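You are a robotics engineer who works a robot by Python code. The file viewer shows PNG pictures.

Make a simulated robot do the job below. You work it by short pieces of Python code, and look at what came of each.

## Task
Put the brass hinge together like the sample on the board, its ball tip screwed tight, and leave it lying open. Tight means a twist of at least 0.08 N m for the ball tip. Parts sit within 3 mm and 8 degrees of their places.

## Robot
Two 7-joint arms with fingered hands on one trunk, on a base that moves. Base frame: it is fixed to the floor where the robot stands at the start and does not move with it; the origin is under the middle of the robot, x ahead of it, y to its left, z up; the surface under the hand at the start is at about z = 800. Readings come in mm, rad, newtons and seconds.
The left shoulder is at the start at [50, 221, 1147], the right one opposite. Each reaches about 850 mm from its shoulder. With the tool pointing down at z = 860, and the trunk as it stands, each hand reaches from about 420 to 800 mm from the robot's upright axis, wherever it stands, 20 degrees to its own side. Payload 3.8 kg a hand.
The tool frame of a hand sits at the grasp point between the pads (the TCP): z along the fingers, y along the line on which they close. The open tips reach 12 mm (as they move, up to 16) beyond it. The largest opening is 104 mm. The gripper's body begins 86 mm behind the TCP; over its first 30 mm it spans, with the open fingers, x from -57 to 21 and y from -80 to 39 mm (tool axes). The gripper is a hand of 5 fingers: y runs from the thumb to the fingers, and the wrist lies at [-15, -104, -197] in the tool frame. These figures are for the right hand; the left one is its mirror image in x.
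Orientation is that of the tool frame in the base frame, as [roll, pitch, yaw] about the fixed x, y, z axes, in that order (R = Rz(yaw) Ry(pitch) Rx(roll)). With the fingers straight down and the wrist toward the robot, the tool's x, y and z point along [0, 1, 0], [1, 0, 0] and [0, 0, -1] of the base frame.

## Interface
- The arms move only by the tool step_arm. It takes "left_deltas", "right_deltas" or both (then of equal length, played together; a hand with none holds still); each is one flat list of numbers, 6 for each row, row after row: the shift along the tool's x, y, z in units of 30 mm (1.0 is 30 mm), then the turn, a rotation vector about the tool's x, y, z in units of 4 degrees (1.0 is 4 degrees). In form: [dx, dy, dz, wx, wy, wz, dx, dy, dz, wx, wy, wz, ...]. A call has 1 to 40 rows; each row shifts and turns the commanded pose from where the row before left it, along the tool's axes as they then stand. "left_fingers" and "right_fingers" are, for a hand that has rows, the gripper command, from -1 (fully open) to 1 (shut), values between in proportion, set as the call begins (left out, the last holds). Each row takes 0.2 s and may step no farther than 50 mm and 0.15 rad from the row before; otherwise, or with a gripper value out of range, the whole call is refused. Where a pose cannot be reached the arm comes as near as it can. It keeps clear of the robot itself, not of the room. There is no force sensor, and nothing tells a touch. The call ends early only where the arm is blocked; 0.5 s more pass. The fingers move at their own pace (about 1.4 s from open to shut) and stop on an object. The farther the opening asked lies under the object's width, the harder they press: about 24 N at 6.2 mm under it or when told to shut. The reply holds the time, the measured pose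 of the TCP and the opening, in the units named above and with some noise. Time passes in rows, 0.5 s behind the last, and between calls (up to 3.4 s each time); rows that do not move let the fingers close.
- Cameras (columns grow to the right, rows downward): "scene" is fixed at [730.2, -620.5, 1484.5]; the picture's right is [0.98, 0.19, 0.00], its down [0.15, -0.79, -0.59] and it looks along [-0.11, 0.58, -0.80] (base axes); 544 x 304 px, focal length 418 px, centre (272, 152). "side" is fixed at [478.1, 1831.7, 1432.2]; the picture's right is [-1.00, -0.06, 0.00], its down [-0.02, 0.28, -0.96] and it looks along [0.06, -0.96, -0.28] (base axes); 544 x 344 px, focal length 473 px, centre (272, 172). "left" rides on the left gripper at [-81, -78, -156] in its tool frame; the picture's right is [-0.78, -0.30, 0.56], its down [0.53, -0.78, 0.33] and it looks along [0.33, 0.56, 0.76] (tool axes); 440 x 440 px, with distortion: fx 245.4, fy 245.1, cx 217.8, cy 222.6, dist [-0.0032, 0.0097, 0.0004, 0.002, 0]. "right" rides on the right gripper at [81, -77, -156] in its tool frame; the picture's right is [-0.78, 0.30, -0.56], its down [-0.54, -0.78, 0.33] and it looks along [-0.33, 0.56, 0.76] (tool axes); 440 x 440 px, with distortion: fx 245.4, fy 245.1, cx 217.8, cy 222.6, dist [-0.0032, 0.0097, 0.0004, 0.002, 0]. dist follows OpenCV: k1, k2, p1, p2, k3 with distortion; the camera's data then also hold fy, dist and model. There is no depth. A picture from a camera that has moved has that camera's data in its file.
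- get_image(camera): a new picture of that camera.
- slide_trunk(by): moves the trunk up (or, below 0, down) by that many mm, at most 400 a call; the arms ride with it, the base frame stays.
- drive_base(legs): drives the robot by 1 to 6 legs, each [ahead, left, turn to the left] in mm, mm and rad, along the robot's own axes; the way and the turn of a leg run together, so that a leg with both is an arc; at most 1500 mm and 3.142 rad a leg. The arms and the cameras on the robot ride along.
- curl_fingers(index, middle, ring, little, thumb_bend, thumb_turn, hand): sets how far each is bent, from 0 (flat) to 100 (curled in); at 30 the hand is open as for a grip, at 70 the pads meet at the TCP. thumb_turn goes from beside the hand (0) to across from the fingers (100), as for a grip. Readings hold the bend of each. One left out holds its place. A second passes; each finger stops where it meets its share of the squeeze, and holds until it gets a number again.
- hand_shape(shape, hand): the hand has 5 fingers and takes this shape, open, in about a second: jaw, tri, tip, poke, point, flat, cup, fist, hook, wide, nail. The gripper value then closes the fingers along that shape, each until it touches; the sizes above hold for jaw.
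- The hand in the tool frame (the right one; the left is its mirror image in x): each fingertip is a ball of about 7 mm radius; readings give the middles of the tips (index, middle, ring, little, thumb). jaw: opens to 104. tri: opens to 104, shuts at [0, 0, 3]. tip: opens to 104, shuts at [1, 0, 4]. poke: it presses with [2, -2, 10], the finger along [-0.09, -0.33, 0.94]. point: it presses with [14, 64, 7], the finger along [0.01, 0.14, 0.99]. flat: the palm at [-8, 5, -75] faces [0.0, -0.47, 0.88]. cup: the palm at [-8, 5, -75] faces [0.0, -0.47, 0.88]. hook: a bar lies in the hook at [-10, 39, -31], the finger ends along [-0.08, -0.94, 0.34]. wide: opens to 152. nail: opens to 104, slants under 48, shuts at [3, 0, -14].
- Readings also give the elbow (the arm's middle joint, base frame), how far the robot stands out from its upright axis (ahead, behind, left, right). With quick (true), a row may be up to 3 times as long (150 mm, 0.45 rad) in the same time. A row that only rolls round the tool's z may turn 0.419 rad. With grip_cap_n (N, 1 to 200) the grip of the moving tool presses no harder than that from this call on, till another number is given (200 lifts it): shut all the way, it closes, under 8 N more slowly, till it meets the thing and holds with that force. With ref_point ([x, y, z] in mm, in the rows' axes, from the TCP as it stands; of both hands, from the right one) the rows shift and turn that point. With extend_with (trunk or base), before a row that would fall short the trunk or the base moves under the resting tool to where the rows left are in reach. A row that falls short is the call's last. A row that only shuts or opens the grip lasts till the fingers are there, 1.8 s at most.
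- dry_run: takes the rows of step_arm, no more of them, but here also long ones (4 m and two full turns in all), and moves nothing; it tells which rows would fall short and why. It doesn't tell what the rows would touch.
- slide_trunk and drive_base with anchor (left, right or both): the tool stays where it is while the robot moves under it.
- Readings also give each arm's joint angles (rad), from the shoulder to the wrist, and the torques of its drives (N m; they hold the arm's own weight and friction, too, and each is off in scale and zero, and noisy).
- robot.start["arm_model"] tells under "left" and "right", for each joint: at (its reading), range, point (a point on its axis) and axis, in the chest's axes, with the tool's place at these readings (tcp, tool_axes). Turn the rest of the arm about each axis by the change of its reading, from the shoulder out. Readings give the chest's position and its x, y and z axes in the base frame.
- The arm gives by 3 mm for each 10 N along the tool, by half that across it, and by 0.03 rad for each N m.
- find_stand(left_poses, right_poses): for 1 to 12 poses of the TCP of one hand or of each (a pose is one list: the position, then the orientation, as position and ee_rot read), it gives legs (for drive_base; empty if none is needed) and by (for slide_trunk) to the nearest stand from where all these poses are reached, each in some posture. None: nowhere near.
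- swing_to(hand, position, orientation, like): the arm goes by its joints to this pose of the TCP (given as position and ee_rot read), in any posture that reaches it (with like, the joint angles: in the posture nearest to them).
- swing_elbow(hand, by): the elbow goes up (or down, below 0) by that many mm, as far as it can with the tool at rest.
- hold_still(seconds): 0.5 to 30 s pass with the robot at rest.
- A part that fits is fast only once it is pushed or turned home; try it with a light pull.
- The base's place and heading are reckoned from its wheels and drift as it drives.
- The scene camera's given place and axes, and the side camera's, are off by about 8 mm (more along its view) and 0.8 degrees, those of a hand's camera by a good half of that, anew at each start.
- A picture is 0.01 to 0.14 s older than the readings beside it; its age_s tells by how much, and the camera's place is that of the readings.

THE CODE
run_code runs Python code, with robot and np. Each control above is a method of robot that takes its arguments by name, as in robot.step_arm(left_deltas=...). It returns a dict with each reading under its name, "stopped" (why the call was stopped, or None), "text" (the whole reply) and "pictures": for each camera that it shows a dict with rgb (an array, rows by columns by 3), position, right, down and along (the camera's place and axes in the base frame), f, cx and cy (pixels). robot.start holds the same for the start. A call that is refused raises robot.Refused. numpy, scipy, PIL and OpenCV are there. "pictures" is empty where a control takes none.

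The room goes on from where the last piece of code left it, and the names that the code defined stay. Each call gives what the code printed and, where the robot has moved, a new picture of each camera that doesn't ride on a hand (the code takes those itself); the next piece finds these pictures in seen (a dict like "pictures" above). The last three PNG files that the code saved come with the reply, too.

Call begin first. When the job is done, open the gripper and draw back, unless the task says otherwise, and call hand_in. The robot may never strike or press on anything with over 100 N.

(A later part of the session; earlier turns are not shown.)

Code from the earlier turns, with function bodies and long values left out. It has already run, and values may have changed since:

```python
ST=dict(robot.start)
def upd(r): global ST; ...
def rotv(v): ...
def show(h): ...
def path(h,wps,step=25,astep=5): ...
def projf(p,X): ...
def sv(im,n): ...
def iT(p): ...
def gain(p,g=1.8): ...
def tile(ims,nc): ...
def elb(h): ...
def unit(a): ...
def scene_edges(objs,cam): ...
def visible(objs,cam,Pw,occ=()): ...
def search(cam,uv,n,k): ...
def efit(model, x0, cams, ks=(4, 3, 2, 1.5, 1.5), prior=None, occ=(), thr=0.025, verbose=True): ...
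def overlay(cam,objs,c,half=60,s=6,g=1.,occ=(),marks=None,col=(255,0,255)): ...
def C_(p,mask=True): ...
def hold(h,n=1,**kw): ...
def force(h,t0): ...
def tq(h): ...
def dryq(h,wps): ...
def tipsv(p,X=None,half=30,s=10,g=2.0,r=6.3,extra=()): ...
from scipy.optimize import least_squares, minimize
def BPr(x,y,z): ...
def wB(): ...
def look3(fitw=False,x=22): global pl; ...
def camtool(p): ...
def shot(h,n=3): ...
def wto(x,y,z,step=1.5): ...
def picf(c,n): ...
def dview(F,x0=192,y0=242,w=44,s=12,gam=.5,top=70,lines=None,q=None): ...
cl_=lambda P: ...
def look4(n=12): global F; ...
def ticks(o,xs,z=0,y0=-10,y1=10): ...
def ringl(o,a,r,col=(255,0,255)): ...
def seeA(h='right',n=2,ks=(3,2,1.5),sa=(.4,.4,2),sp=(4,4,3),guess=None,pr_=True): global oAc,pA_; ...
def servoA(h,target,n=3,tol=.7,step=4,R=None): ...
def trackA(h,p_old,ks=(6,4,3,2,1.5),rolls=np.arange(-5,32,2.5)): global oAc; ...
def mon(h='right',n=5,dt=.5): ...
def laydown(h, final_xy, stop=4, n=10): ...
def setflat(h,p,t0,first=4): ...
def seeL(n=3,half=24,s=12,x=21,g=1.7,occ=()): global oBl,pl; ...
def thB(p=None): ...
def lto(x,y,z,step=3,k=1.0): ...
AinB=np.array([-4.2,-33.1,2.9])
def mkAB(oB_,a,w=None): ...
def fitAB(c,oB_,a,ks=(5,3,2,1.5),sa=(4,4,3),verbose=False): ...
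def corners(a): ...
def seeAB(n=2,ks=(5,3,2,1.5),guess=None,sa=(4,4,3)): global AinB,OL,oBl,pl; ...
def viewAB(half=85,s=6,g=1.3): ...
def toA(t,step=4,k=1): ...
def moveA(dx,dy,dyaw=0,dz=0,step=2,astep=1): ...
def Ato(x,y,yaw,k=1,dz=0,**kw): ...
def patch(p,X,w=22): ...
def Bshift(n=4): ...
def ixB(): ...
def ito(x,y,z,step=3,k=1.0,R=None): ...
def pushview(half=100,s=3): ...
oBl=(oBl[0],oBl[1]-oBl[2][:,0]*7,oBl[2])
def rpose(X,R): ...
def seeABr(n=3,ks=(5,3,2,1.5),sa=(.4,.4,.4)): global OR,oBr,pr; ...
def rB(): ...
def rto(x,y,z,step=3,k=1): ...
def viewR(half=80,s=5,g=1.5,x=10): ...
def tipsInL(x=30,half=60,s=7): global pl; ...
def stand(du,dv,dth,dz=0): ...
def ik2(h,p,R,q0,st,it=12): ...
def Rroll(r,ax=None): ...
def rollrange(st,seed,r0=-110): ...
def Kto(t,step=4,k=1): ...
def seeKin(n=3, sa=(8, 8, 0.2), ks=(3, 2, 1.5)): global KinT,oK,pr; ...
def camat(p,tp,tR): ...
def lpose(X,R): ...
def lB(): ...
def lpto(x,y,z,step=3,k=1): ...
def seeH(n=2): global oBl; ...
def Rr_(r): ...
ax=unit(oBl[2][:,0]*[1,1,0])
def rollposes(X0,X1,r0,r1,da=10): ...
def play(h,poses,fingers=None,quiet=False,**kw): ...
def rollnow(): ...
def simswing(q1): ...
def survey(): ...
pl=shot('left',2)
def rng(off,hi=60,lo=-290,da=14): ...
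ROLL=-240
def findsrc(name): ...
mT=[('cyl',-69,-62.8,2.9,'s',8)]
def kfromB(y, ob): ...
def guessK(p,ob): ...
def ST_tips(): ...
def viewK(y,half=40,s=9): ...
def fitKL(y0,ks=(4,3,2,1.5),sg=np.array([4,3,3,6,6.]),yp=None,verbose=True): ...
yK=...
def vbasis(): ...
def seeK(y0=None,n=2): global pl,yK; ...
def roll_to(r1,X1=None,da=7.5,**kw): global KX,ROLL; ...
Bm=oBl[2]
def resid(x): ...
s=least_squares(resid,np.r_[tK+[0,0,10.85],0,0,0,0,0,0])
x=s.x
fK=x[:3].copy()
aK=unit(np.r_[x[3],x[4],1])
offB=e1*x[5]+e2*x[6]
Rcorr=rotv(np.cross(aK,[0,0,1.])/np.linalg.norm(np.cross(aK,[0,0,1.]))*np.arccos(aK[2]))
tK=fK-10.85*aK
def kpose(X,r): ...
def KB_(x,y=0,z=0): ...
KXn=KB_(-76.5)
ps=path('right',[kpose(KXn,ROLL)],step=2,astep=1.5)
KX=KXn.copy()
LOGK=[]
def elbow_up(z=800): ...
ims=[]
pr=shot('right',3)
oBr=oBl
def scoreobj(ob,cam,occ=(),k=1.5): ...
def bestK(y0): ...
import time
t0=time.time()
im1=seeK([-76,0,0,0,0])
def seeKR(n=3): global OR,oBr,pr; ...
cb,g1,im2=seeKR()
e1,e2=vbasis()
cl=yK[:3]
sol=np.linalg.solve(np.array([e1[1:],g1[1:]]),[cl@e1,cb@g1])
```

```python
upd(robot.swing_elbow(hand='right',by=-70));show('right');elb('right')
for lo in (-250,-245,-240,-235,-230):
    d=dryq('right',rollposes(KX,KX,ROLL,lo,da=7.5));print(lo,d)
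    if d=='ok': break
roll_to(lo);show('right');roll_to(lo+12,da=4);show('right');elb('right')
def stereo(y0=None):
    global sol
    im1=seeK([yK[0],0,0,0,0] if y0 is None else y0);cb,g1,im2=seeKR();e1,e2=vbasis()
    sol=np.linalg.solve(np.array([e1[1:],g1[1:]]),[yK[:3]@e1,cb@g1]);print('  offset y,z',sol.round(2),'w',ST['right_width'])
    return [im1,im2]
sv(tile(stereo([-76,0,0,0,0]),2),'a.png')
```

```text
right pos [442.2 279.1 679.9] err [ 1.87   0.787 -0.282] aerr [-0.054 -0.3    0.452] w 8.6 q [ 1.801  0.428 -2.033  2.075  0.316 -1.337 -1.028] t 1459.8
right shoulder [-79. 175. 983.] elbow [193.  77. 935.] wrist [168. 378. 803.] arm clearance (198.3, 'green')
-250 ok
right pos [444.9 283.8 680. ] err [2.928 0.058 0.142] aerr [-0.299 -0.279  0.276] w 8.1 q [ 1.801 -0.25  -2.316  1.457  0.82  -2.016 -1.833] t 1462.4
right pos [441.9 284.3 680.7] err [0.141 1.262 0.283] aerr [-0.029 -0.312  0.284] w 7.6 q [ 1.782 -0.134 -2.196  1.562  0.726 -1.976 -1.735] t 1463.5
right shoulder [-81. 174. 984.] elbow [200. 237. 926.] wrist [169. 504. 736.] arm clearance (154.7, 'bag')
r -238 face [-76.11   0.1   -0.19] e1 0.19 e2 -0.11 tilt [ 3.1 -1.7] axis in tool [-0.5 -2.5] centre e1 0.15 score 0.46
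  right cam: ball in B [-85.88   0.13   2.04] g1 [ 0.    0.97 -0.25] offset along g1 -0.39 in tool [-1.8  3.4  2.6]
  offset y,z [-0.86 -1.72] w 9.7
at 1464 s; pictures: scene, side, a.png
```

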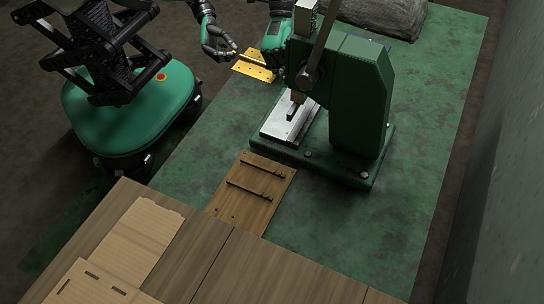

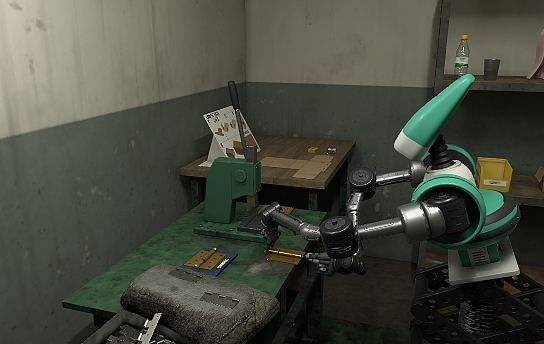

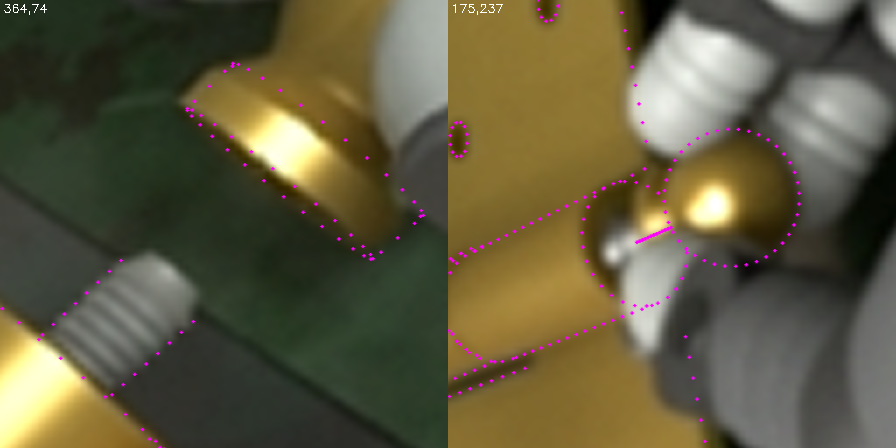

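```python
mKL=[('cyl',-2.1,0,7.0,'s01',7)]
im1=seeK([-76,0,0,0,0],n=4)
cam=C_(pl,False)
sv(tile([overlay(cam,[kfromB(yK,oBl)],oBl[1]+oBl[2]@np.array([-74,0,0]),28,16,1.6),overlay(cam,[],oBl[1]+oBl[2]@np.array([-74,0,0]),28,16,2.2)],2),'a.png')
```

```text
r -238 face [-76.45  -0.22   1.51] e1 -0.99 e2 1.16 tilt [-0.1 -0.5] axis in tool [ 1.5 -5.2] centre e1 -0.90 score 0.61
at 1465 s; pictures: scene, side, a.png
```

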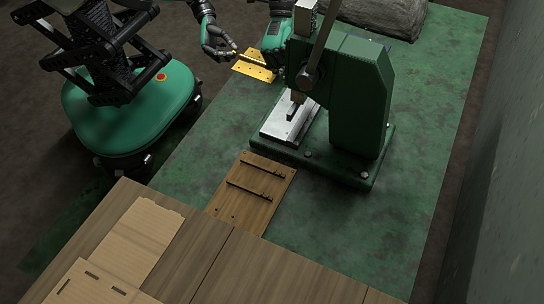

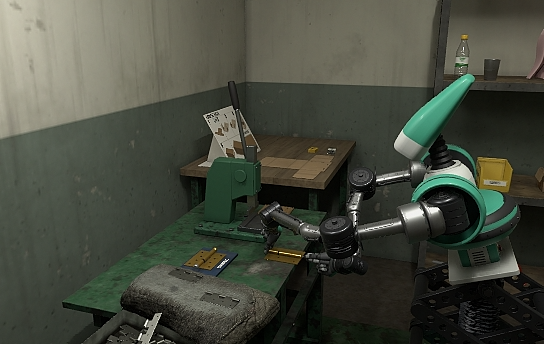

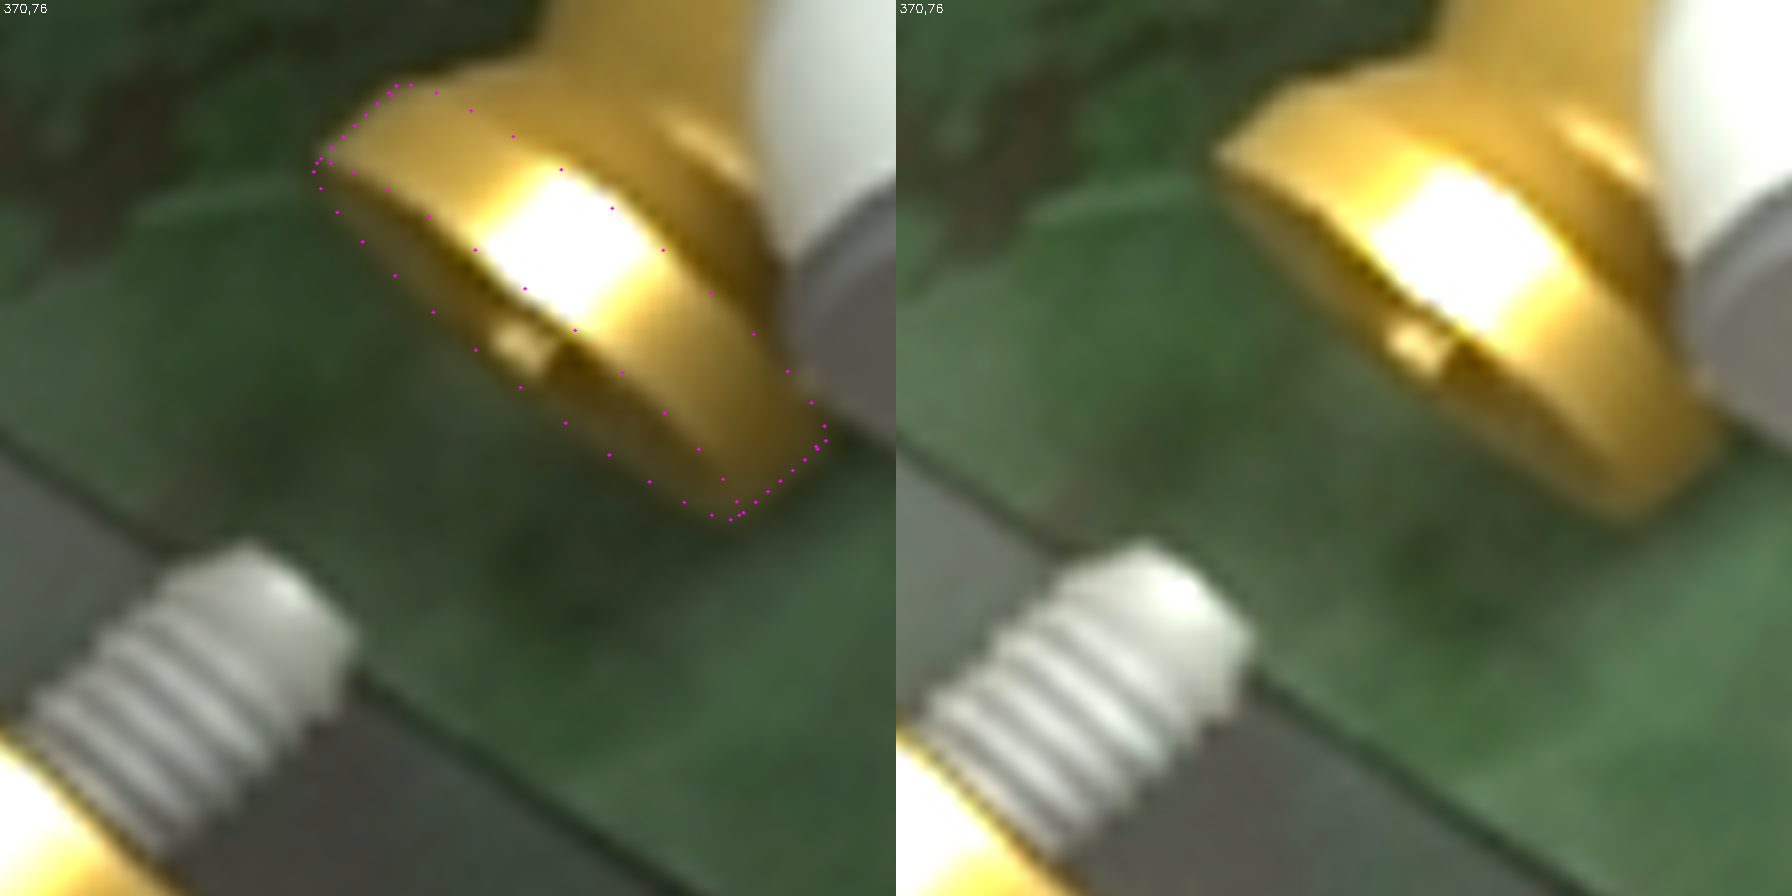

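```python
def kmove(d,n=2,**kw):
    global KX
    X1=KX+oBl[2]@np.array(d,float);ps=[kpose(KX+(X1-KX)*(i+1)/n,ROLL) for i in range(n)]
    play('right',ps,quiet=True,**kw);KX=X1
kmove([4.3,0,-1.7],n=3)
ims=stereo([-72,0,0,0,0]);sv(tile(ims,2),'a.png')
```

```text
r -238 face [-70.8   -0.02   0.05] e1 -0.04 e2 0.04 tilt [ 0.6 -1.9] axis in tool [ 1.7 -3.7] centre e1 0.21 score 0.61
  right cam: ball in B [-80.43  -0.25  -0.56] g1 [ 0.    0.97 -0.25] offset along g1 -0.10 in tool [-1.9  3.2  2.6]
  offset y,z [-0.14 -0.14] w 9.5
at 1467 s; pictures: scene, side, a.png
```

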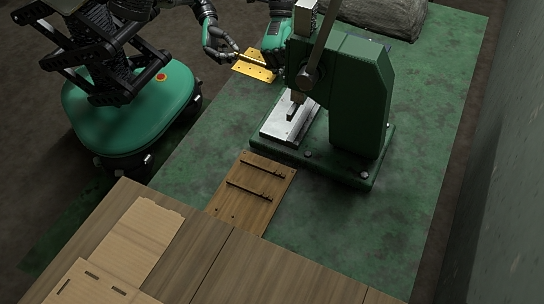

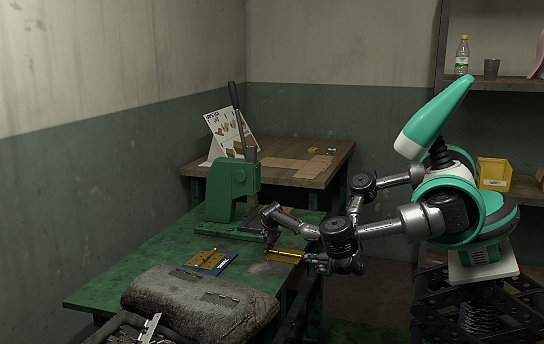

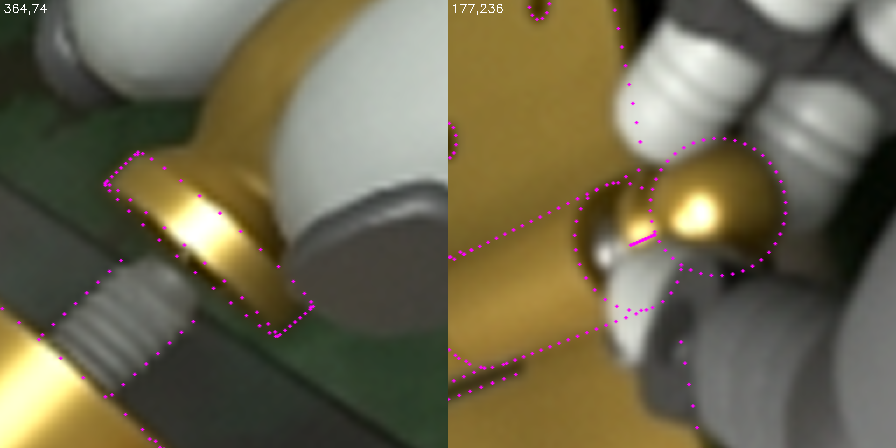

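```python
tR0=tq('right');tL0=tq('left');ims=[]
def look(x0):
    im=seeK([x0,0,0,0,0]);print('    cmd face %.2f'%(((KX-oBl[1])@oBl[2]+offB)[0]+10.85),'F r',force('right',tR0).round(1),'F l',force('left',tL0).round(1),'w',ST['right_width'],ST['left_width']);return im
for d in (1.2,1.2,1.2):
    kmove([d,0,0],n=2);ims.append(look(yK[0]+d*.8))
sv(tile(ims,3),'a.png')
```

```text
r -238 face [-69.77  -0.24   0.12] e1 -0.27 e2 -0.03 tilt [ 0.4 -1.3] axis in tool [ 1.5 -4.3] centre e1 -0.10 score 0.59
    cmd face -71.00 F r [ 0.  -0.   0.1] F l [ 0.1  0.  -0.1] w 9.5 12.5
r -238 face [-68.49  -0.3    0.53] e1 -0.54 e2 0.29 tilt [ 2.3 -1.8] axis in tool [ 0.1 -2.9] centre e1 -0.49 score 0.60
    cmd face -69.80 F r [-0.1  0.3 -0.2] F l [ 0.   0.1 -0. ] w 9.4 12.5
r -238 face [-67.11  -0.06   0.3 ] e1 -0.21 e2 0.22 tilt [ 2.2 -0.9] axis in tool [-0.2 -3.6] centre e1 -0.28 score 0.67
    cmd face -68.60 F r [-0.3  0.7  0.1] F l [-0.2  0.4  0.1] w 8.3 12.4
at 1471 s; pictures: scene, side, a.png
```

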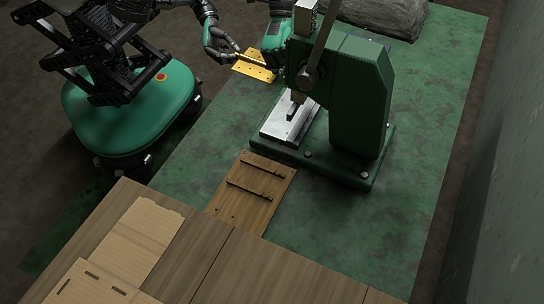

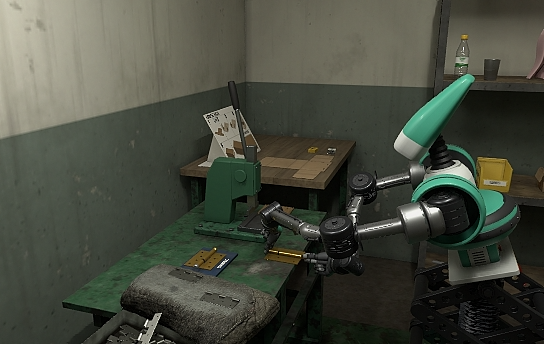

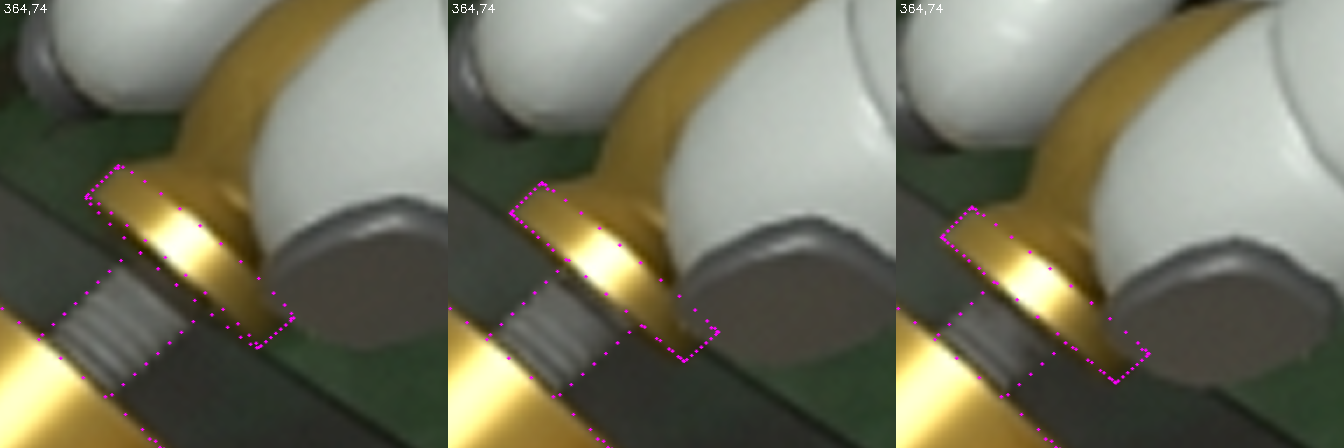

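```python
ims=[]
for d in (.8,.8):
    x0=yK[0];kmove([d,0,0],n=2);ims.append(look(yK[0]+d*.5))
    if yK[0]-x0<.3: break
sv(tile(ims,3),'a.png')
sv(gain(pl,1.3)['rgb'],'b.png')
```

```text
r -238 face [-67.01   0.12   0.19] e1 0.00 e2 0.22 tilt [ 2.1 -0.9] axis in tool [-0.2 -3.7] centre e1 -0.07 score 0.65
    cmd face -67.80 F r [-1.5  0.3  0.2] F l [0.1 0.4 0.3] w 9.1 12.4
at 1472 s; pictures: scene, side, a.png, b.png
```

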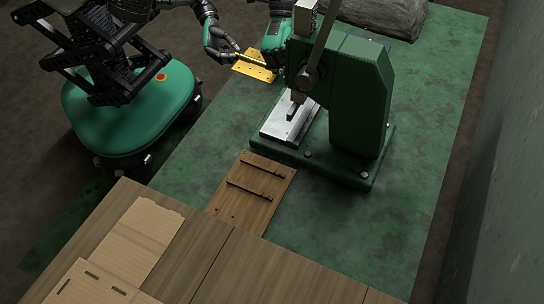

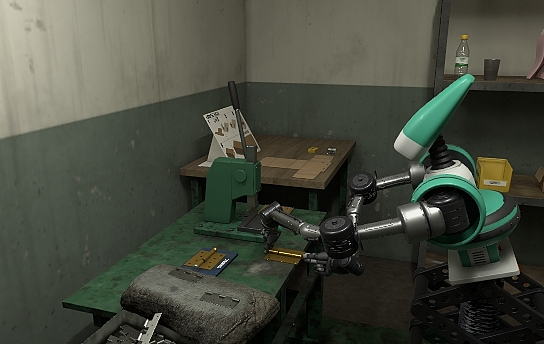

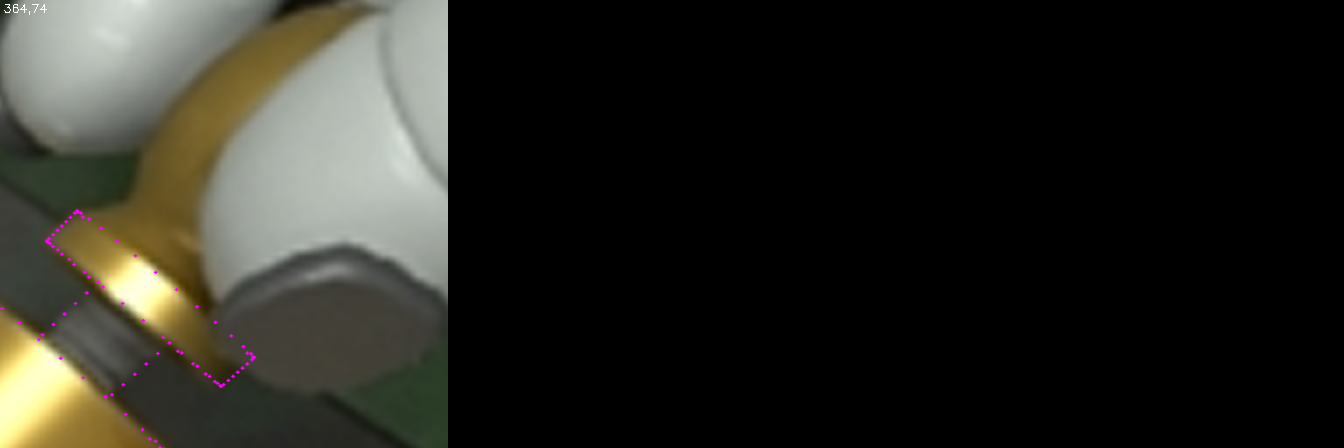

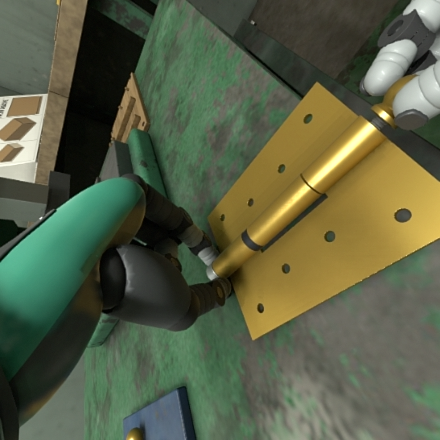

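```python
oB0=oBl;offB0=offB.copy()
def look(x0=None,n=2):
    global pl,oBl,OL,yK,dB
    pl0=pl;pl=shot('left',n)
    for k in ('position','right','down','along','tp','tR'): pl[k]=pl0[k]
    OL,a,w=fitAB(C_(pl,True),oBl,AinB,ks=(3,2,1.5),sa=(.3,.3,.3));oBl=OL[0]
    dB=(oBl[1]+oBl[2]@np.array([-67,0,0])-oB0[1])@oB0[2]-np.array([-67,0,0])
    y0=np.array([yK[0] if x0 is None else x0,0,0,0,0.]);cam=C_(pl,False);c=[]
    for b in np.arange(-1.5,1.51,.25):
        y=y0+np.r_[b,0,0,0,0];c.append((scoreobj([kfromB(y,oBl)],cam,list(OL)),y))
    c.sort(key=lambda a:-a[0]);res=[]
    for sc,y in c[:3]:
        y=fitKL(y,ks=(2,1.5,1.2),yp=y,sg=np.array([3,.7,.7,3,3.]),verbose=False);res.append((scoreobj([kfromB(y,oBl)],cam,list(OL)),y))
    res.sort(key=lambda a:-a[0]);sc,yK=res[0]
    print('r %4d face'%ROLL,yK[:3].round(2),'tilt',yK[3:].round(1),'sc %.2f'%sc,'| hinge end moved',dB.round(2),'| cmd',(((KX-oB0[1])@oB0[2]+offB0)+[10.85,0,0]).round(1),'Fl',force('left',tL0).round(1),'w',ST['right_width'],ST['left_width'])
    return overlay(cam,[kfromB(yK,oBl)]+list(OL),oB0[1]+oB0[2]@np.array([-68,0,0]),32,7,1.2)
kmove([.8,0,0]);ims=[look()]
roll_to(-195,KX+oB0[2]@np.array([1.0,0,.4]),da=5);ims.append(look())
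roll_to(-150,KX+oB0[2]@np.array([.3,0,.4]),da=5);ims.append(look())
sv(tile(ims,3),'a.png')
```

```text
r -238 face [-66.71  -0.24   0.18] tilt [ 1.9 -0.9] sc 0.59 | hinge end moved [-0.13 -0.1  -0.07] | cmd [-67.   -0.   -1.7] Fl [0.4 0.3 0.1] w 7.7 12.4
r -195 face [-66.97  -0.09   0.04] tilt [ 1.1 -2.1] sc 0.42 | hinge end moved [-0.27  0.44 -0.  ] | cmd [-66.   -0.   -1.3] Fl [0.3 0.1 0. ] w 9.7 13.1
r -150 face [-67.09  -0.22   0.19] tilt [ 1.8 -0.7] sc 0.50 | hinge end moved [-0.09  0.    0.06] | cmd [-65.7  -0.   -0.9] Fl [0.  0.4 0.3] w 8.3 13.2
at 1479 s; pictures: scene, side, a.png
```

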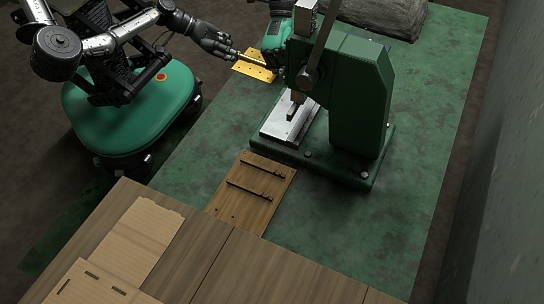

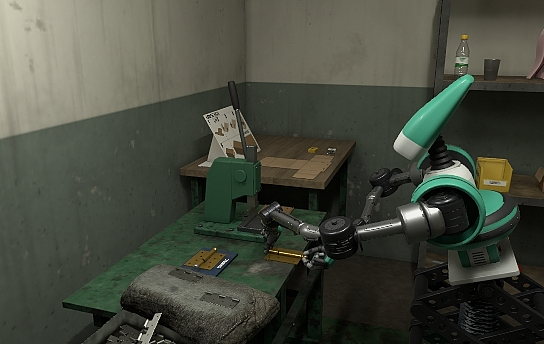

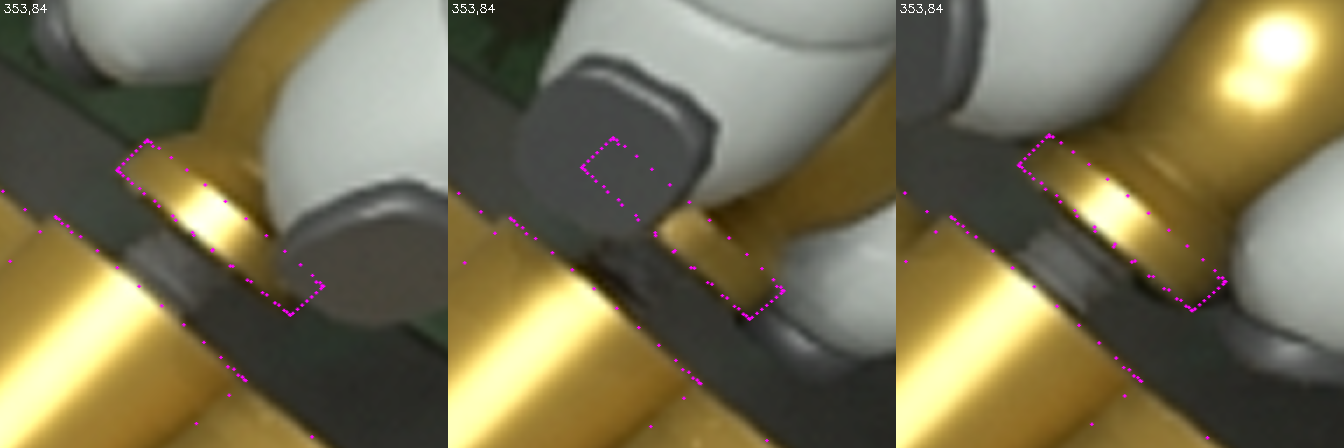

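```python
tR0=tq('right')
kmove([.7,0,0]);ims=[look()];print(force('right',tR0).round(1))
kmove([.7,0,0]);ims.append(look());print(force('right',tR0).round(1))
sv(tile(ims,3),'a.png')
```

```text
r -150 face [-67.07  -0.24   0.16] tilt [ 1.6 -1.2] sc 0.57 | hinge end moved [-0.09 -0.01  0.07] | cmd [-65.   -0.   -0.9] Fl [ 0.3 -0.1 -0.5] w 8.4 13.2
[-0.5  0.3  0.5]
r -150 face [-67.1   -0.2    0.13] tilt [ 2.  -0.8] sc 0.61 | hinge end moved [-0.09 -0.    0.07] | cmd [-64.3  -0.   -0.9] Fl [0.2 0.1 0. ] w 8.4 13.2
[-0.5  0.2  0.5]
at 1482 s; pictures: scene, side, a.png
```

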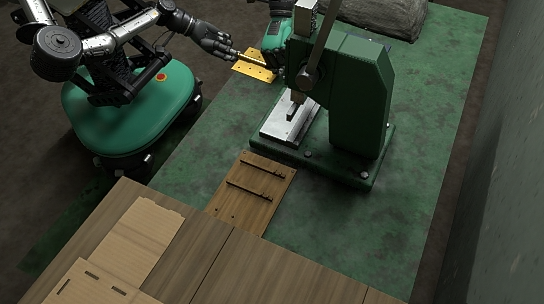

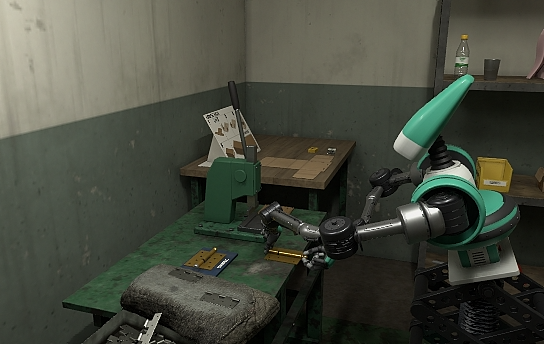

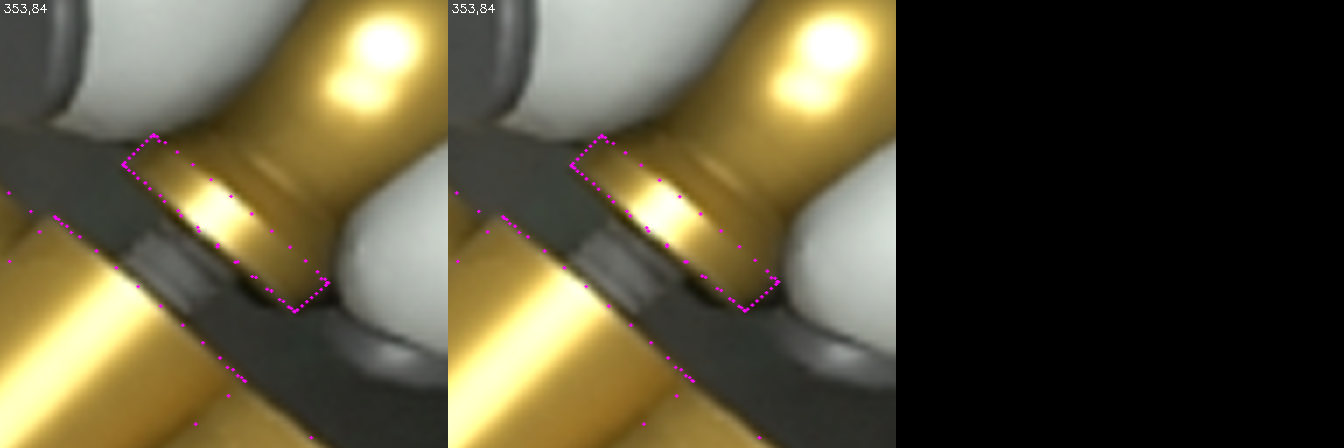

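```python
ims=[]
for r1 in (-105,-60,-15,30):
    roll_to(r1,KX+oB0[2]@np.array([.12,0,0.1]),da=5);ims.append(look())
    if np.abs(dB).max()>2 or np.abs(yK[3:]).max()>7: break
sv(tile(ims,4),'a.png');show('right');print(dryq('right',rollposes(KX,KX,ROLL,65,da=5)))
```

```text
r -105 face [-66.95   0.01   0.01] tilt [ 2.3 -0.2] sc 0.59 | hinge end moved [-0.11  0.28  0.07] | cmd [-64.2  -0.   -0.8] Fl [ 0.3  0.5 -0. ] w 8.8 13.2
r  -60 face [-66.86   0.1   -0.1 ] tilt [ 1.8 -0.6] sc 0.43 | hinge end moved [-0.07  0.57  0.05] | cmd [-64.1  -0.   -0.7] Fl [-0.4  0.6  0.5] w 8.5 13.2
r  -15 face [-67.01  -0.14   0.09] tilt [ 2.1 -0.3] sc 0.46 | hinge end moved [-0.05  1.33  0.08] | cmd [-63.9  -0.   -0.6] Fl [-0.3  0.5  0.3] w 8.7 13.2
r   30 face [-66.69   0.02  -0.02] tilt [ 1.4 -1.4] sc 0.42 | hinge end moved [-0.05  1.38  0.06] | cmd [-63.8  -0.   -0.5] Fl [-0.1  0.4  0.2] w 8.3 13.2
right pos [454.5 279.9 674.2] err [ 0.196 -0.819  0.497] aerr [ 0.163 -0.145 -0.023] w 8.3 q [ 0.702  0.01  -1.216  1.044 -1.805 -1.765  2.578] t 1492.6
ok
at 1493 s; pictures: scene, side, a.png
```

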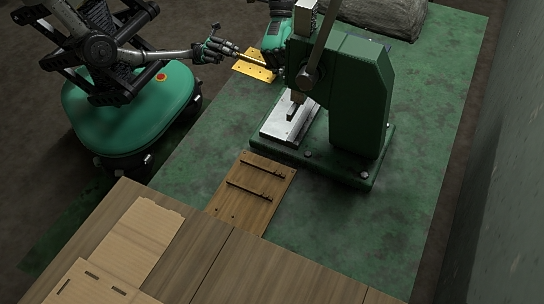

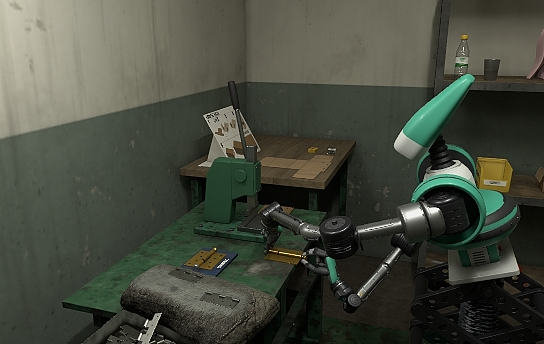

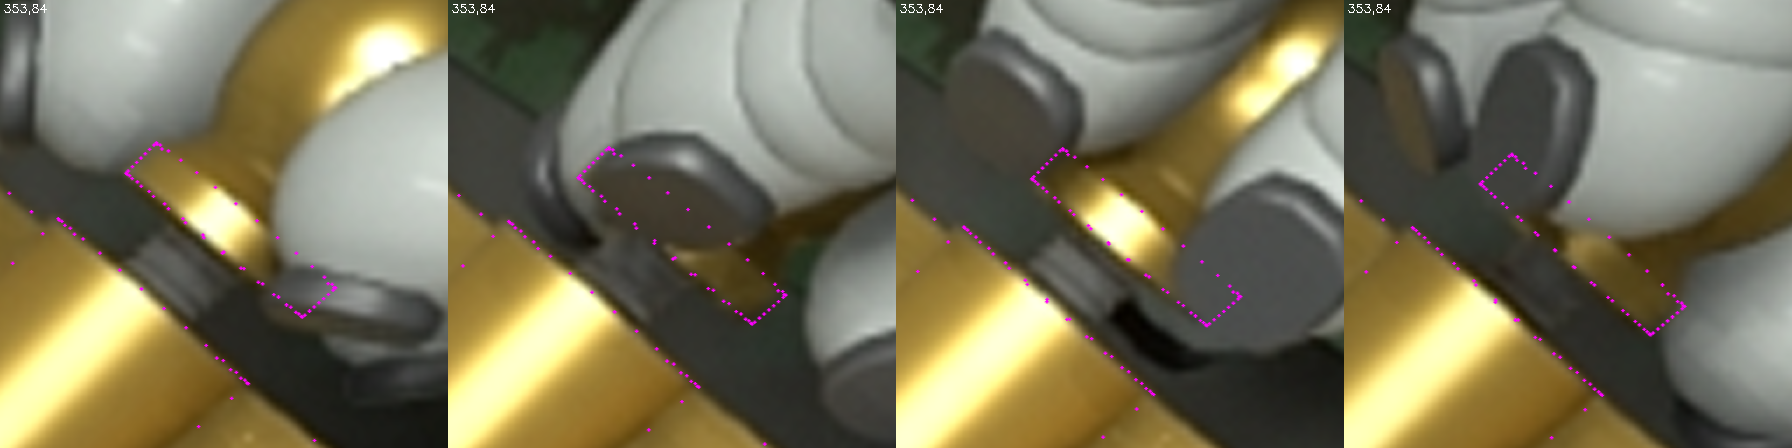

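```python
roll_to(65,KX+oB0[2]@np.array([.1,-.4,0]),da=5);ims=[look(n=4)];show('right')
for k in range(3):
    kmove([-1.3,0,0]);ims.append(look(n=3))
    if yK[0]<-67.6: break
sv(tile(ims,4),'a.png')
```

```text
r   65 face [-66.67  -0.39   0.31] tilt [ 1.6 -0.7] sc 0.62 | hinge end moved [-0.03  1.3   0.05] | cmd [-63.7  -0.4  -0.5] Fl [-0.3  0.3 -0. ] w 8.3 13.2
right pos [454.4 282.8 677.2] err [-0.094  1.802  0.937] aerr [ 0.25  -0.322  0.229] w 8.3 q [ 0.812 -0.063 -1.33   1.101 -1.321 -1.962  2.985] t 1494.9
r   65 face [-66.79  -0.43   0.24] tilt [ 1.6 -0.6] sc 0.64 | hinge end moved [-0.    1.7   0.09] | cmd [-65.   -0.4  -0.5] Fl [-0.6  0.3  0.1] w 8.3 13.2
r   65 face [-66.86  -0.34   0.26] tilt [ 1.7 -0.4] sc 0.69 | hinge end moved [0.01 1.7  0.11] | cmd [-66.3  -0.4  -0.5] Fl [-0.7  0.3  0.4] w 8.2 13.2
r   65 face [-66.85  -0.34   0.27] tilt [ 1.5 -0.7] sc 0.66 | hinge end moved [0.03 1.7  0.12] | cmd [-67.6  -0.3  -0.5] Fl [-0.6  0.3  0.4] w 7.6 13.2
at 1498 s; pictures: scene, side, a.png
```

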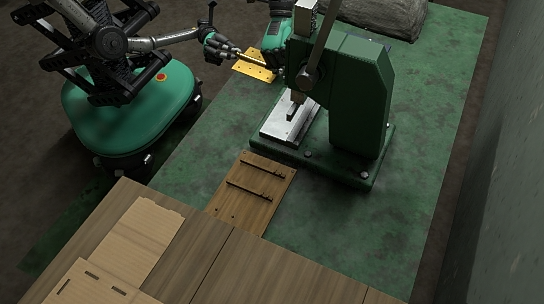

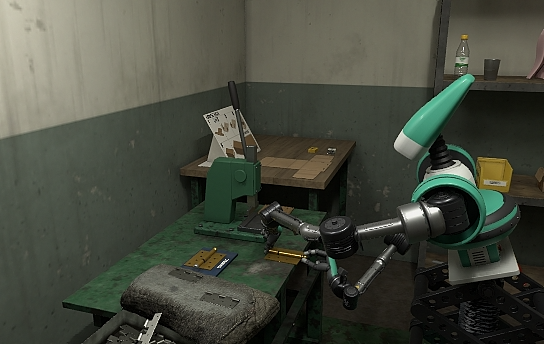

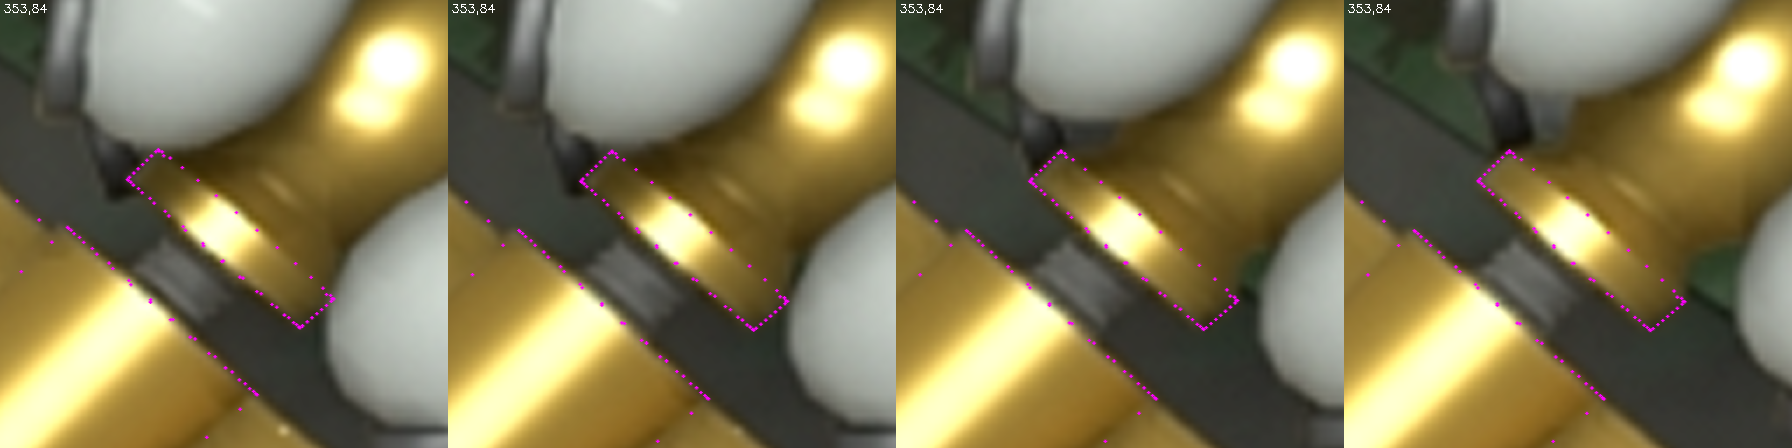

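```python
kmove([1.2,0,0]);ims=[look(n=2)];print(ST['right_fingertips'],ST['right_bend'])
hold('right',4,fingers=0.93,grip_cap_n=12,quiet=True);ims.append(look(n=2));print(ST['right_fingertips'],ST['right_bend'])
tR0=tq('right');tL0=tq('left')
for k in range(2):
    kmove([-1.2,0,0]);ims.append(look(n=2));print(force('right',tR0).round(1),ST['right_fingertips'],ST['right_bend'])
    if yK[0]<-67.6: break
sv(tile(ims,4),'a.png')
```

```text
r   65 face [-66.57  -0.57   0.4 ] tilt [ 1.7 -0.4] sc 0.66 | hinge end moved [0.01 1.37 0.05] | cmd [-66.4  -0.4  -0.5] Fl [ 0.1  0.1 -0.1] w 7.8 13.2
[[9.2, 12.1, 4.2], [-9.0, 11.7, 3.6], [-24.8, -5.5, -58.1], [-36.2, -7.4, -63.5], [-0.5, -11.9, 2.7]] [66.0, 66.0, 97.0, 98.0, 67.0, 100.0]
r   65 face [-66.69  -0.52   0.43] tilt [ 1.8 -0.6] sc 0.69 | hinge end moved [ 0.06  0.69 -0.01] | cmd [-66.4  -0.4  -0.5] Fl [-0.4  0.2  0.2] w 7.6 13.2
[[8.7, 11.2, 3.1], [-9.0, 11.7, 3.6], [-25.2, -5.8, -66.4], [-36.8, -4.6, -70.9], [1.4, -10.4, 2.2]] [68.0, 66.0, 100.0, 100.0, 68.0, 100.0]
r   65 face [-66.84  -0.33   0.28] tilt [ 1.7 -0.8] sc 0.71 | hinge end moved [-0.09  1.06  0.09] | cmd [-67.6  -0.4  -0.5] Fl [-0.2 -0.2 -0.1] w 8.2 13.2
[ 2.3 -0.3  0.3] [[9.0, 9.4, 2.7], [-10.2, 10.9, 3.7], [-25.2, -5.8, -66.4], [-36.8, -4.6, -70.9], [0.3, -10.6, 2.7]] [69.0, 67.0, 100.0, 100.0, 68.0, 100.0]
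r   65 face [-67.07  -0.38   0.32] tilt [ 2.1 -0.9] sc 0.69 | hinge end moved [-0.17 -0.02 -0.02] | cmd [-68.8  -0.3  -0.5] Fl [-1.   0.1  0.3] w 8.2 13.2
[ 4.3 -0.2 -0.1] [[9.0, 9.4, 2.7], [-10.2, 10.9, 3.7], [-25.2, -5.8, -66.4], [-36.8, -4.6, -70.9], [0.2, -9.2, 2.6]] [68.0, 66.0, 100.0, 100.0, 68.0, 100.0]
at 1504 s; pictures: scene, side, a.png
```

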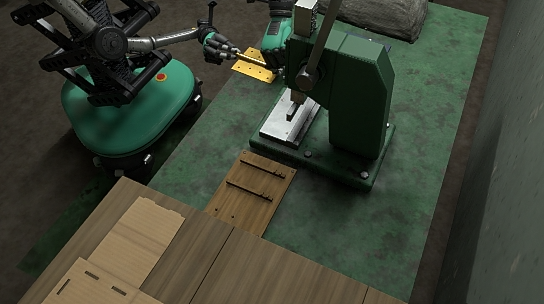

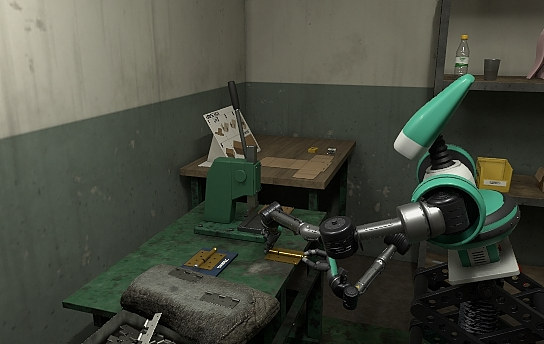

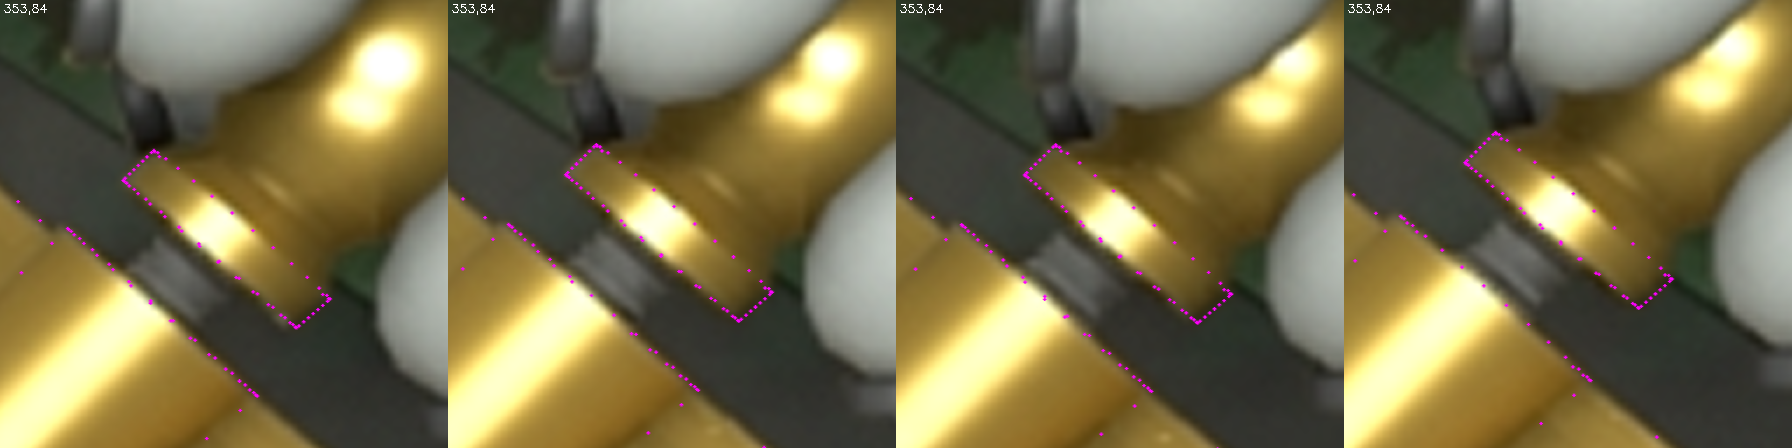

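```python
kmove([1.6,0,0]);ims=[look(n=2)]
hold('right',4,fingers=0.72,grip_cap_n=12,quiet=True);ims.append(look(n=2));print(ST['right_fingertips'])
assert yK[0]>-67.6 and np.abs(yK[3:]).max()<6
hold('right',4,fingers=0.45,quiet=True);ims.append(look(n=2));print(ST['right_fingertips'])
kmove([-8,0,0],n=3);ims.append(look(n=3))
sv(tile(ims,4),'a.png')
```

```text
r   65 face [-66.98  -0.39   0.3 ] tilt [ 1.9 -0.9] sc 0.68 | hinge end moved [-0.02 -0.02  0.09] | cmd [-67.2  -0.3  -0.5] Fl [-1.   0.5  0.6] w 8.6 13.2
r   65 face [-66.56   0.11  -0.03] tilt [ 1.8 -0.7] sc 0.68 | hinge end moved [0.01 0.47 0.09] | cmd [-67.2  -0.3  -0.5] Fl [ 0.  -0.1 -0.4] w 14.8 13.2
[[8.6, 11.8, 3.4], [-9.3, 15.7, 3.3], [-25.2, -5.8, -66.4], [-36.8, -4.6, -70.9], [0.6, -12.0, 1.3]]
r   65 face [-66.47  -0.07  -0.04] tilt [ 1.5 -1. ] sc 0.70 | hinge end moved [-0.    0.44  0.07] | cmd [-67.2  -0.3  -0.5] Fl [ 0.3 -0.  -0.5] w 26.3 13.2
[[8.9, 20.5, 4.0], [-9.3, 21.1, 3.5], [-26.1, -6.8, -55.0], [-36.0, -8.0, -61.6], [-0.1, -22.2, 3.0]]
r   65 face [-66.45   0.07   0.03] tilt [ 1.5 -1.1] sc 0.71 | hinge end moved [-0.    0.42  0.06] | cmd [-75.2  -0.3  -0.5] Fl [-0.1  0.3  0.4] w 26.3 13.2
at 1511 s; pictures: scene, side, a.png
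```

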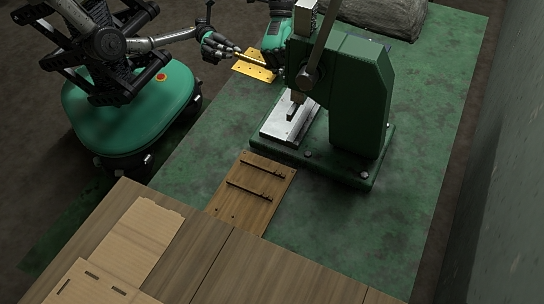

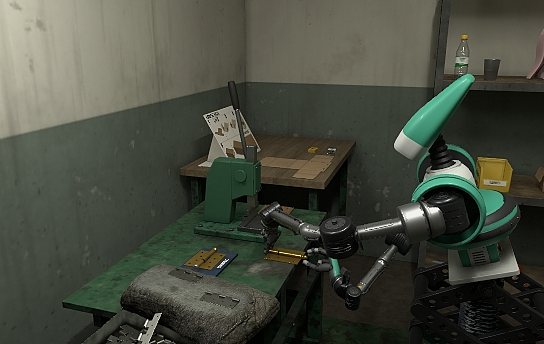

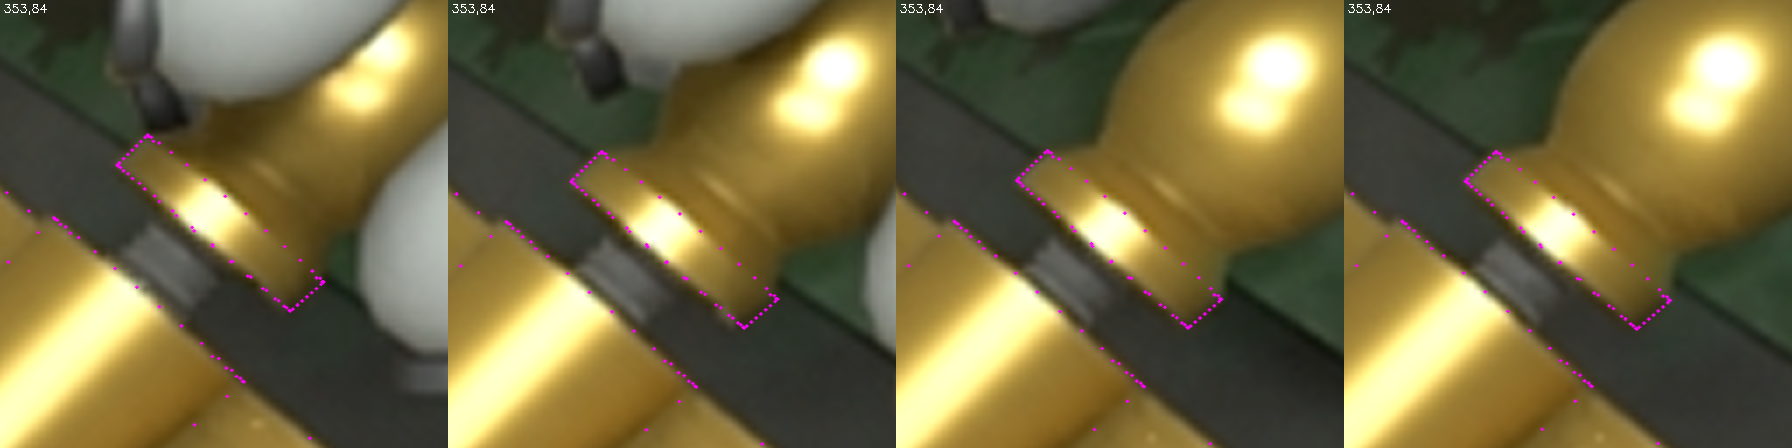

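```python
Rcorr_old=Rcorr.copy();Rcorr=np.eye(3)
CT={'r':[-250,-238,-195,-150,-105,-60,-15,30,65],'x':[0,0,1.0,1.3,1.4,1.5,1.6,1.7,1.8],'y':[0,0,-.2,0,-.2,-.5,-1.0,-1.1,-1.3],'z':[-1.7,-1.7,-1.3,-.9,-.8,-.7,-.6,-.5,-.5]}
PITCH=.8
def KC(face,r,back=2.8,dy=0):
    c=[np.interp(r,CT['r'],CT[k]) for k in 'xyz']
    return oB0[1]+oB0[2]@(np.array([face-back+c[0]-10.85,c[1]+dy,c[2]])-offB0)
def rollback(face):
    X=KC(face-8,-238)
    ps=path('right',[kpose(X,min(ROLL,58))],step=3,astep=2.5);assert dryq('right',ps)=='ok';play('right',ps,quiet=True)
    globals().update(KX=X,ROLL=min(ROLL,58))
    if ROLL>-40: roll_to(-40,da=8);elbow_up()
    if ROLL>-170: roll_to(-170,da=8)
    e=ST['right_elbow'][2]
    if e>950: upd(robot.swing_elbow(hand='right',by=float(935-e)))
    roll_to(-248,da=8);roll_to(-238,da=4)
face=-66.45
rollback(face);show('right')
roll_to(-238,KC(face,-238))
im=look();cb,g1,im2=seeKR()
sv(tile([im,im2,tipsv(pr,half=32,s=7,g=1.4)],3),'a.png')
T_=pr['tp']+pr['tips']@pr['tR'].T;print('tips in B',((T_[[0,1,4]]-oBr[1])@oBr[2]).round(1))
print('ball in tool (right cam, from hinge)',pr['tR'].T@(oBr[1]+oBr[2]@np.array([face-10.85,0,0])-pr['tp']))
```

```text
elbow 756.9 -> 791.9
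right pos [439.9 283.8 680.2] err [-0.679  0.645  1.698] aerr [-0.09  -0.156 -0.093] w 26.0 q [ 1.768 -0.115 -2.229  1.606  0.621 -1.99  -1.712] t 1522.9
r -238 face [-66.34  -0.02   0.01] tilt [ 1.6 -1.1] sc 0.64 | hinge end moved [-0.2   0.4   0.09] | cmd [-69.3  -0.   -1.7] Fl [ 0.6 -0.4 -0.4] w 26.0 13.2
  right cam: ball in B [-79.99  -0.83   0.1 ] g1 [ 0.    0.98 -0.18] offset along g1 -0.83 in tool [-1.6  3.4  2.7]
tips in B [[-78.5 -20.9  -0.2]
 [-79.  -11.7 -15.9]
 [-79.9  20.   15.1]]
ball in tool (right cam, from hinge) [-2.157  2.759  5.388]
at 1525 s; pictures: scene, side, a.png
```

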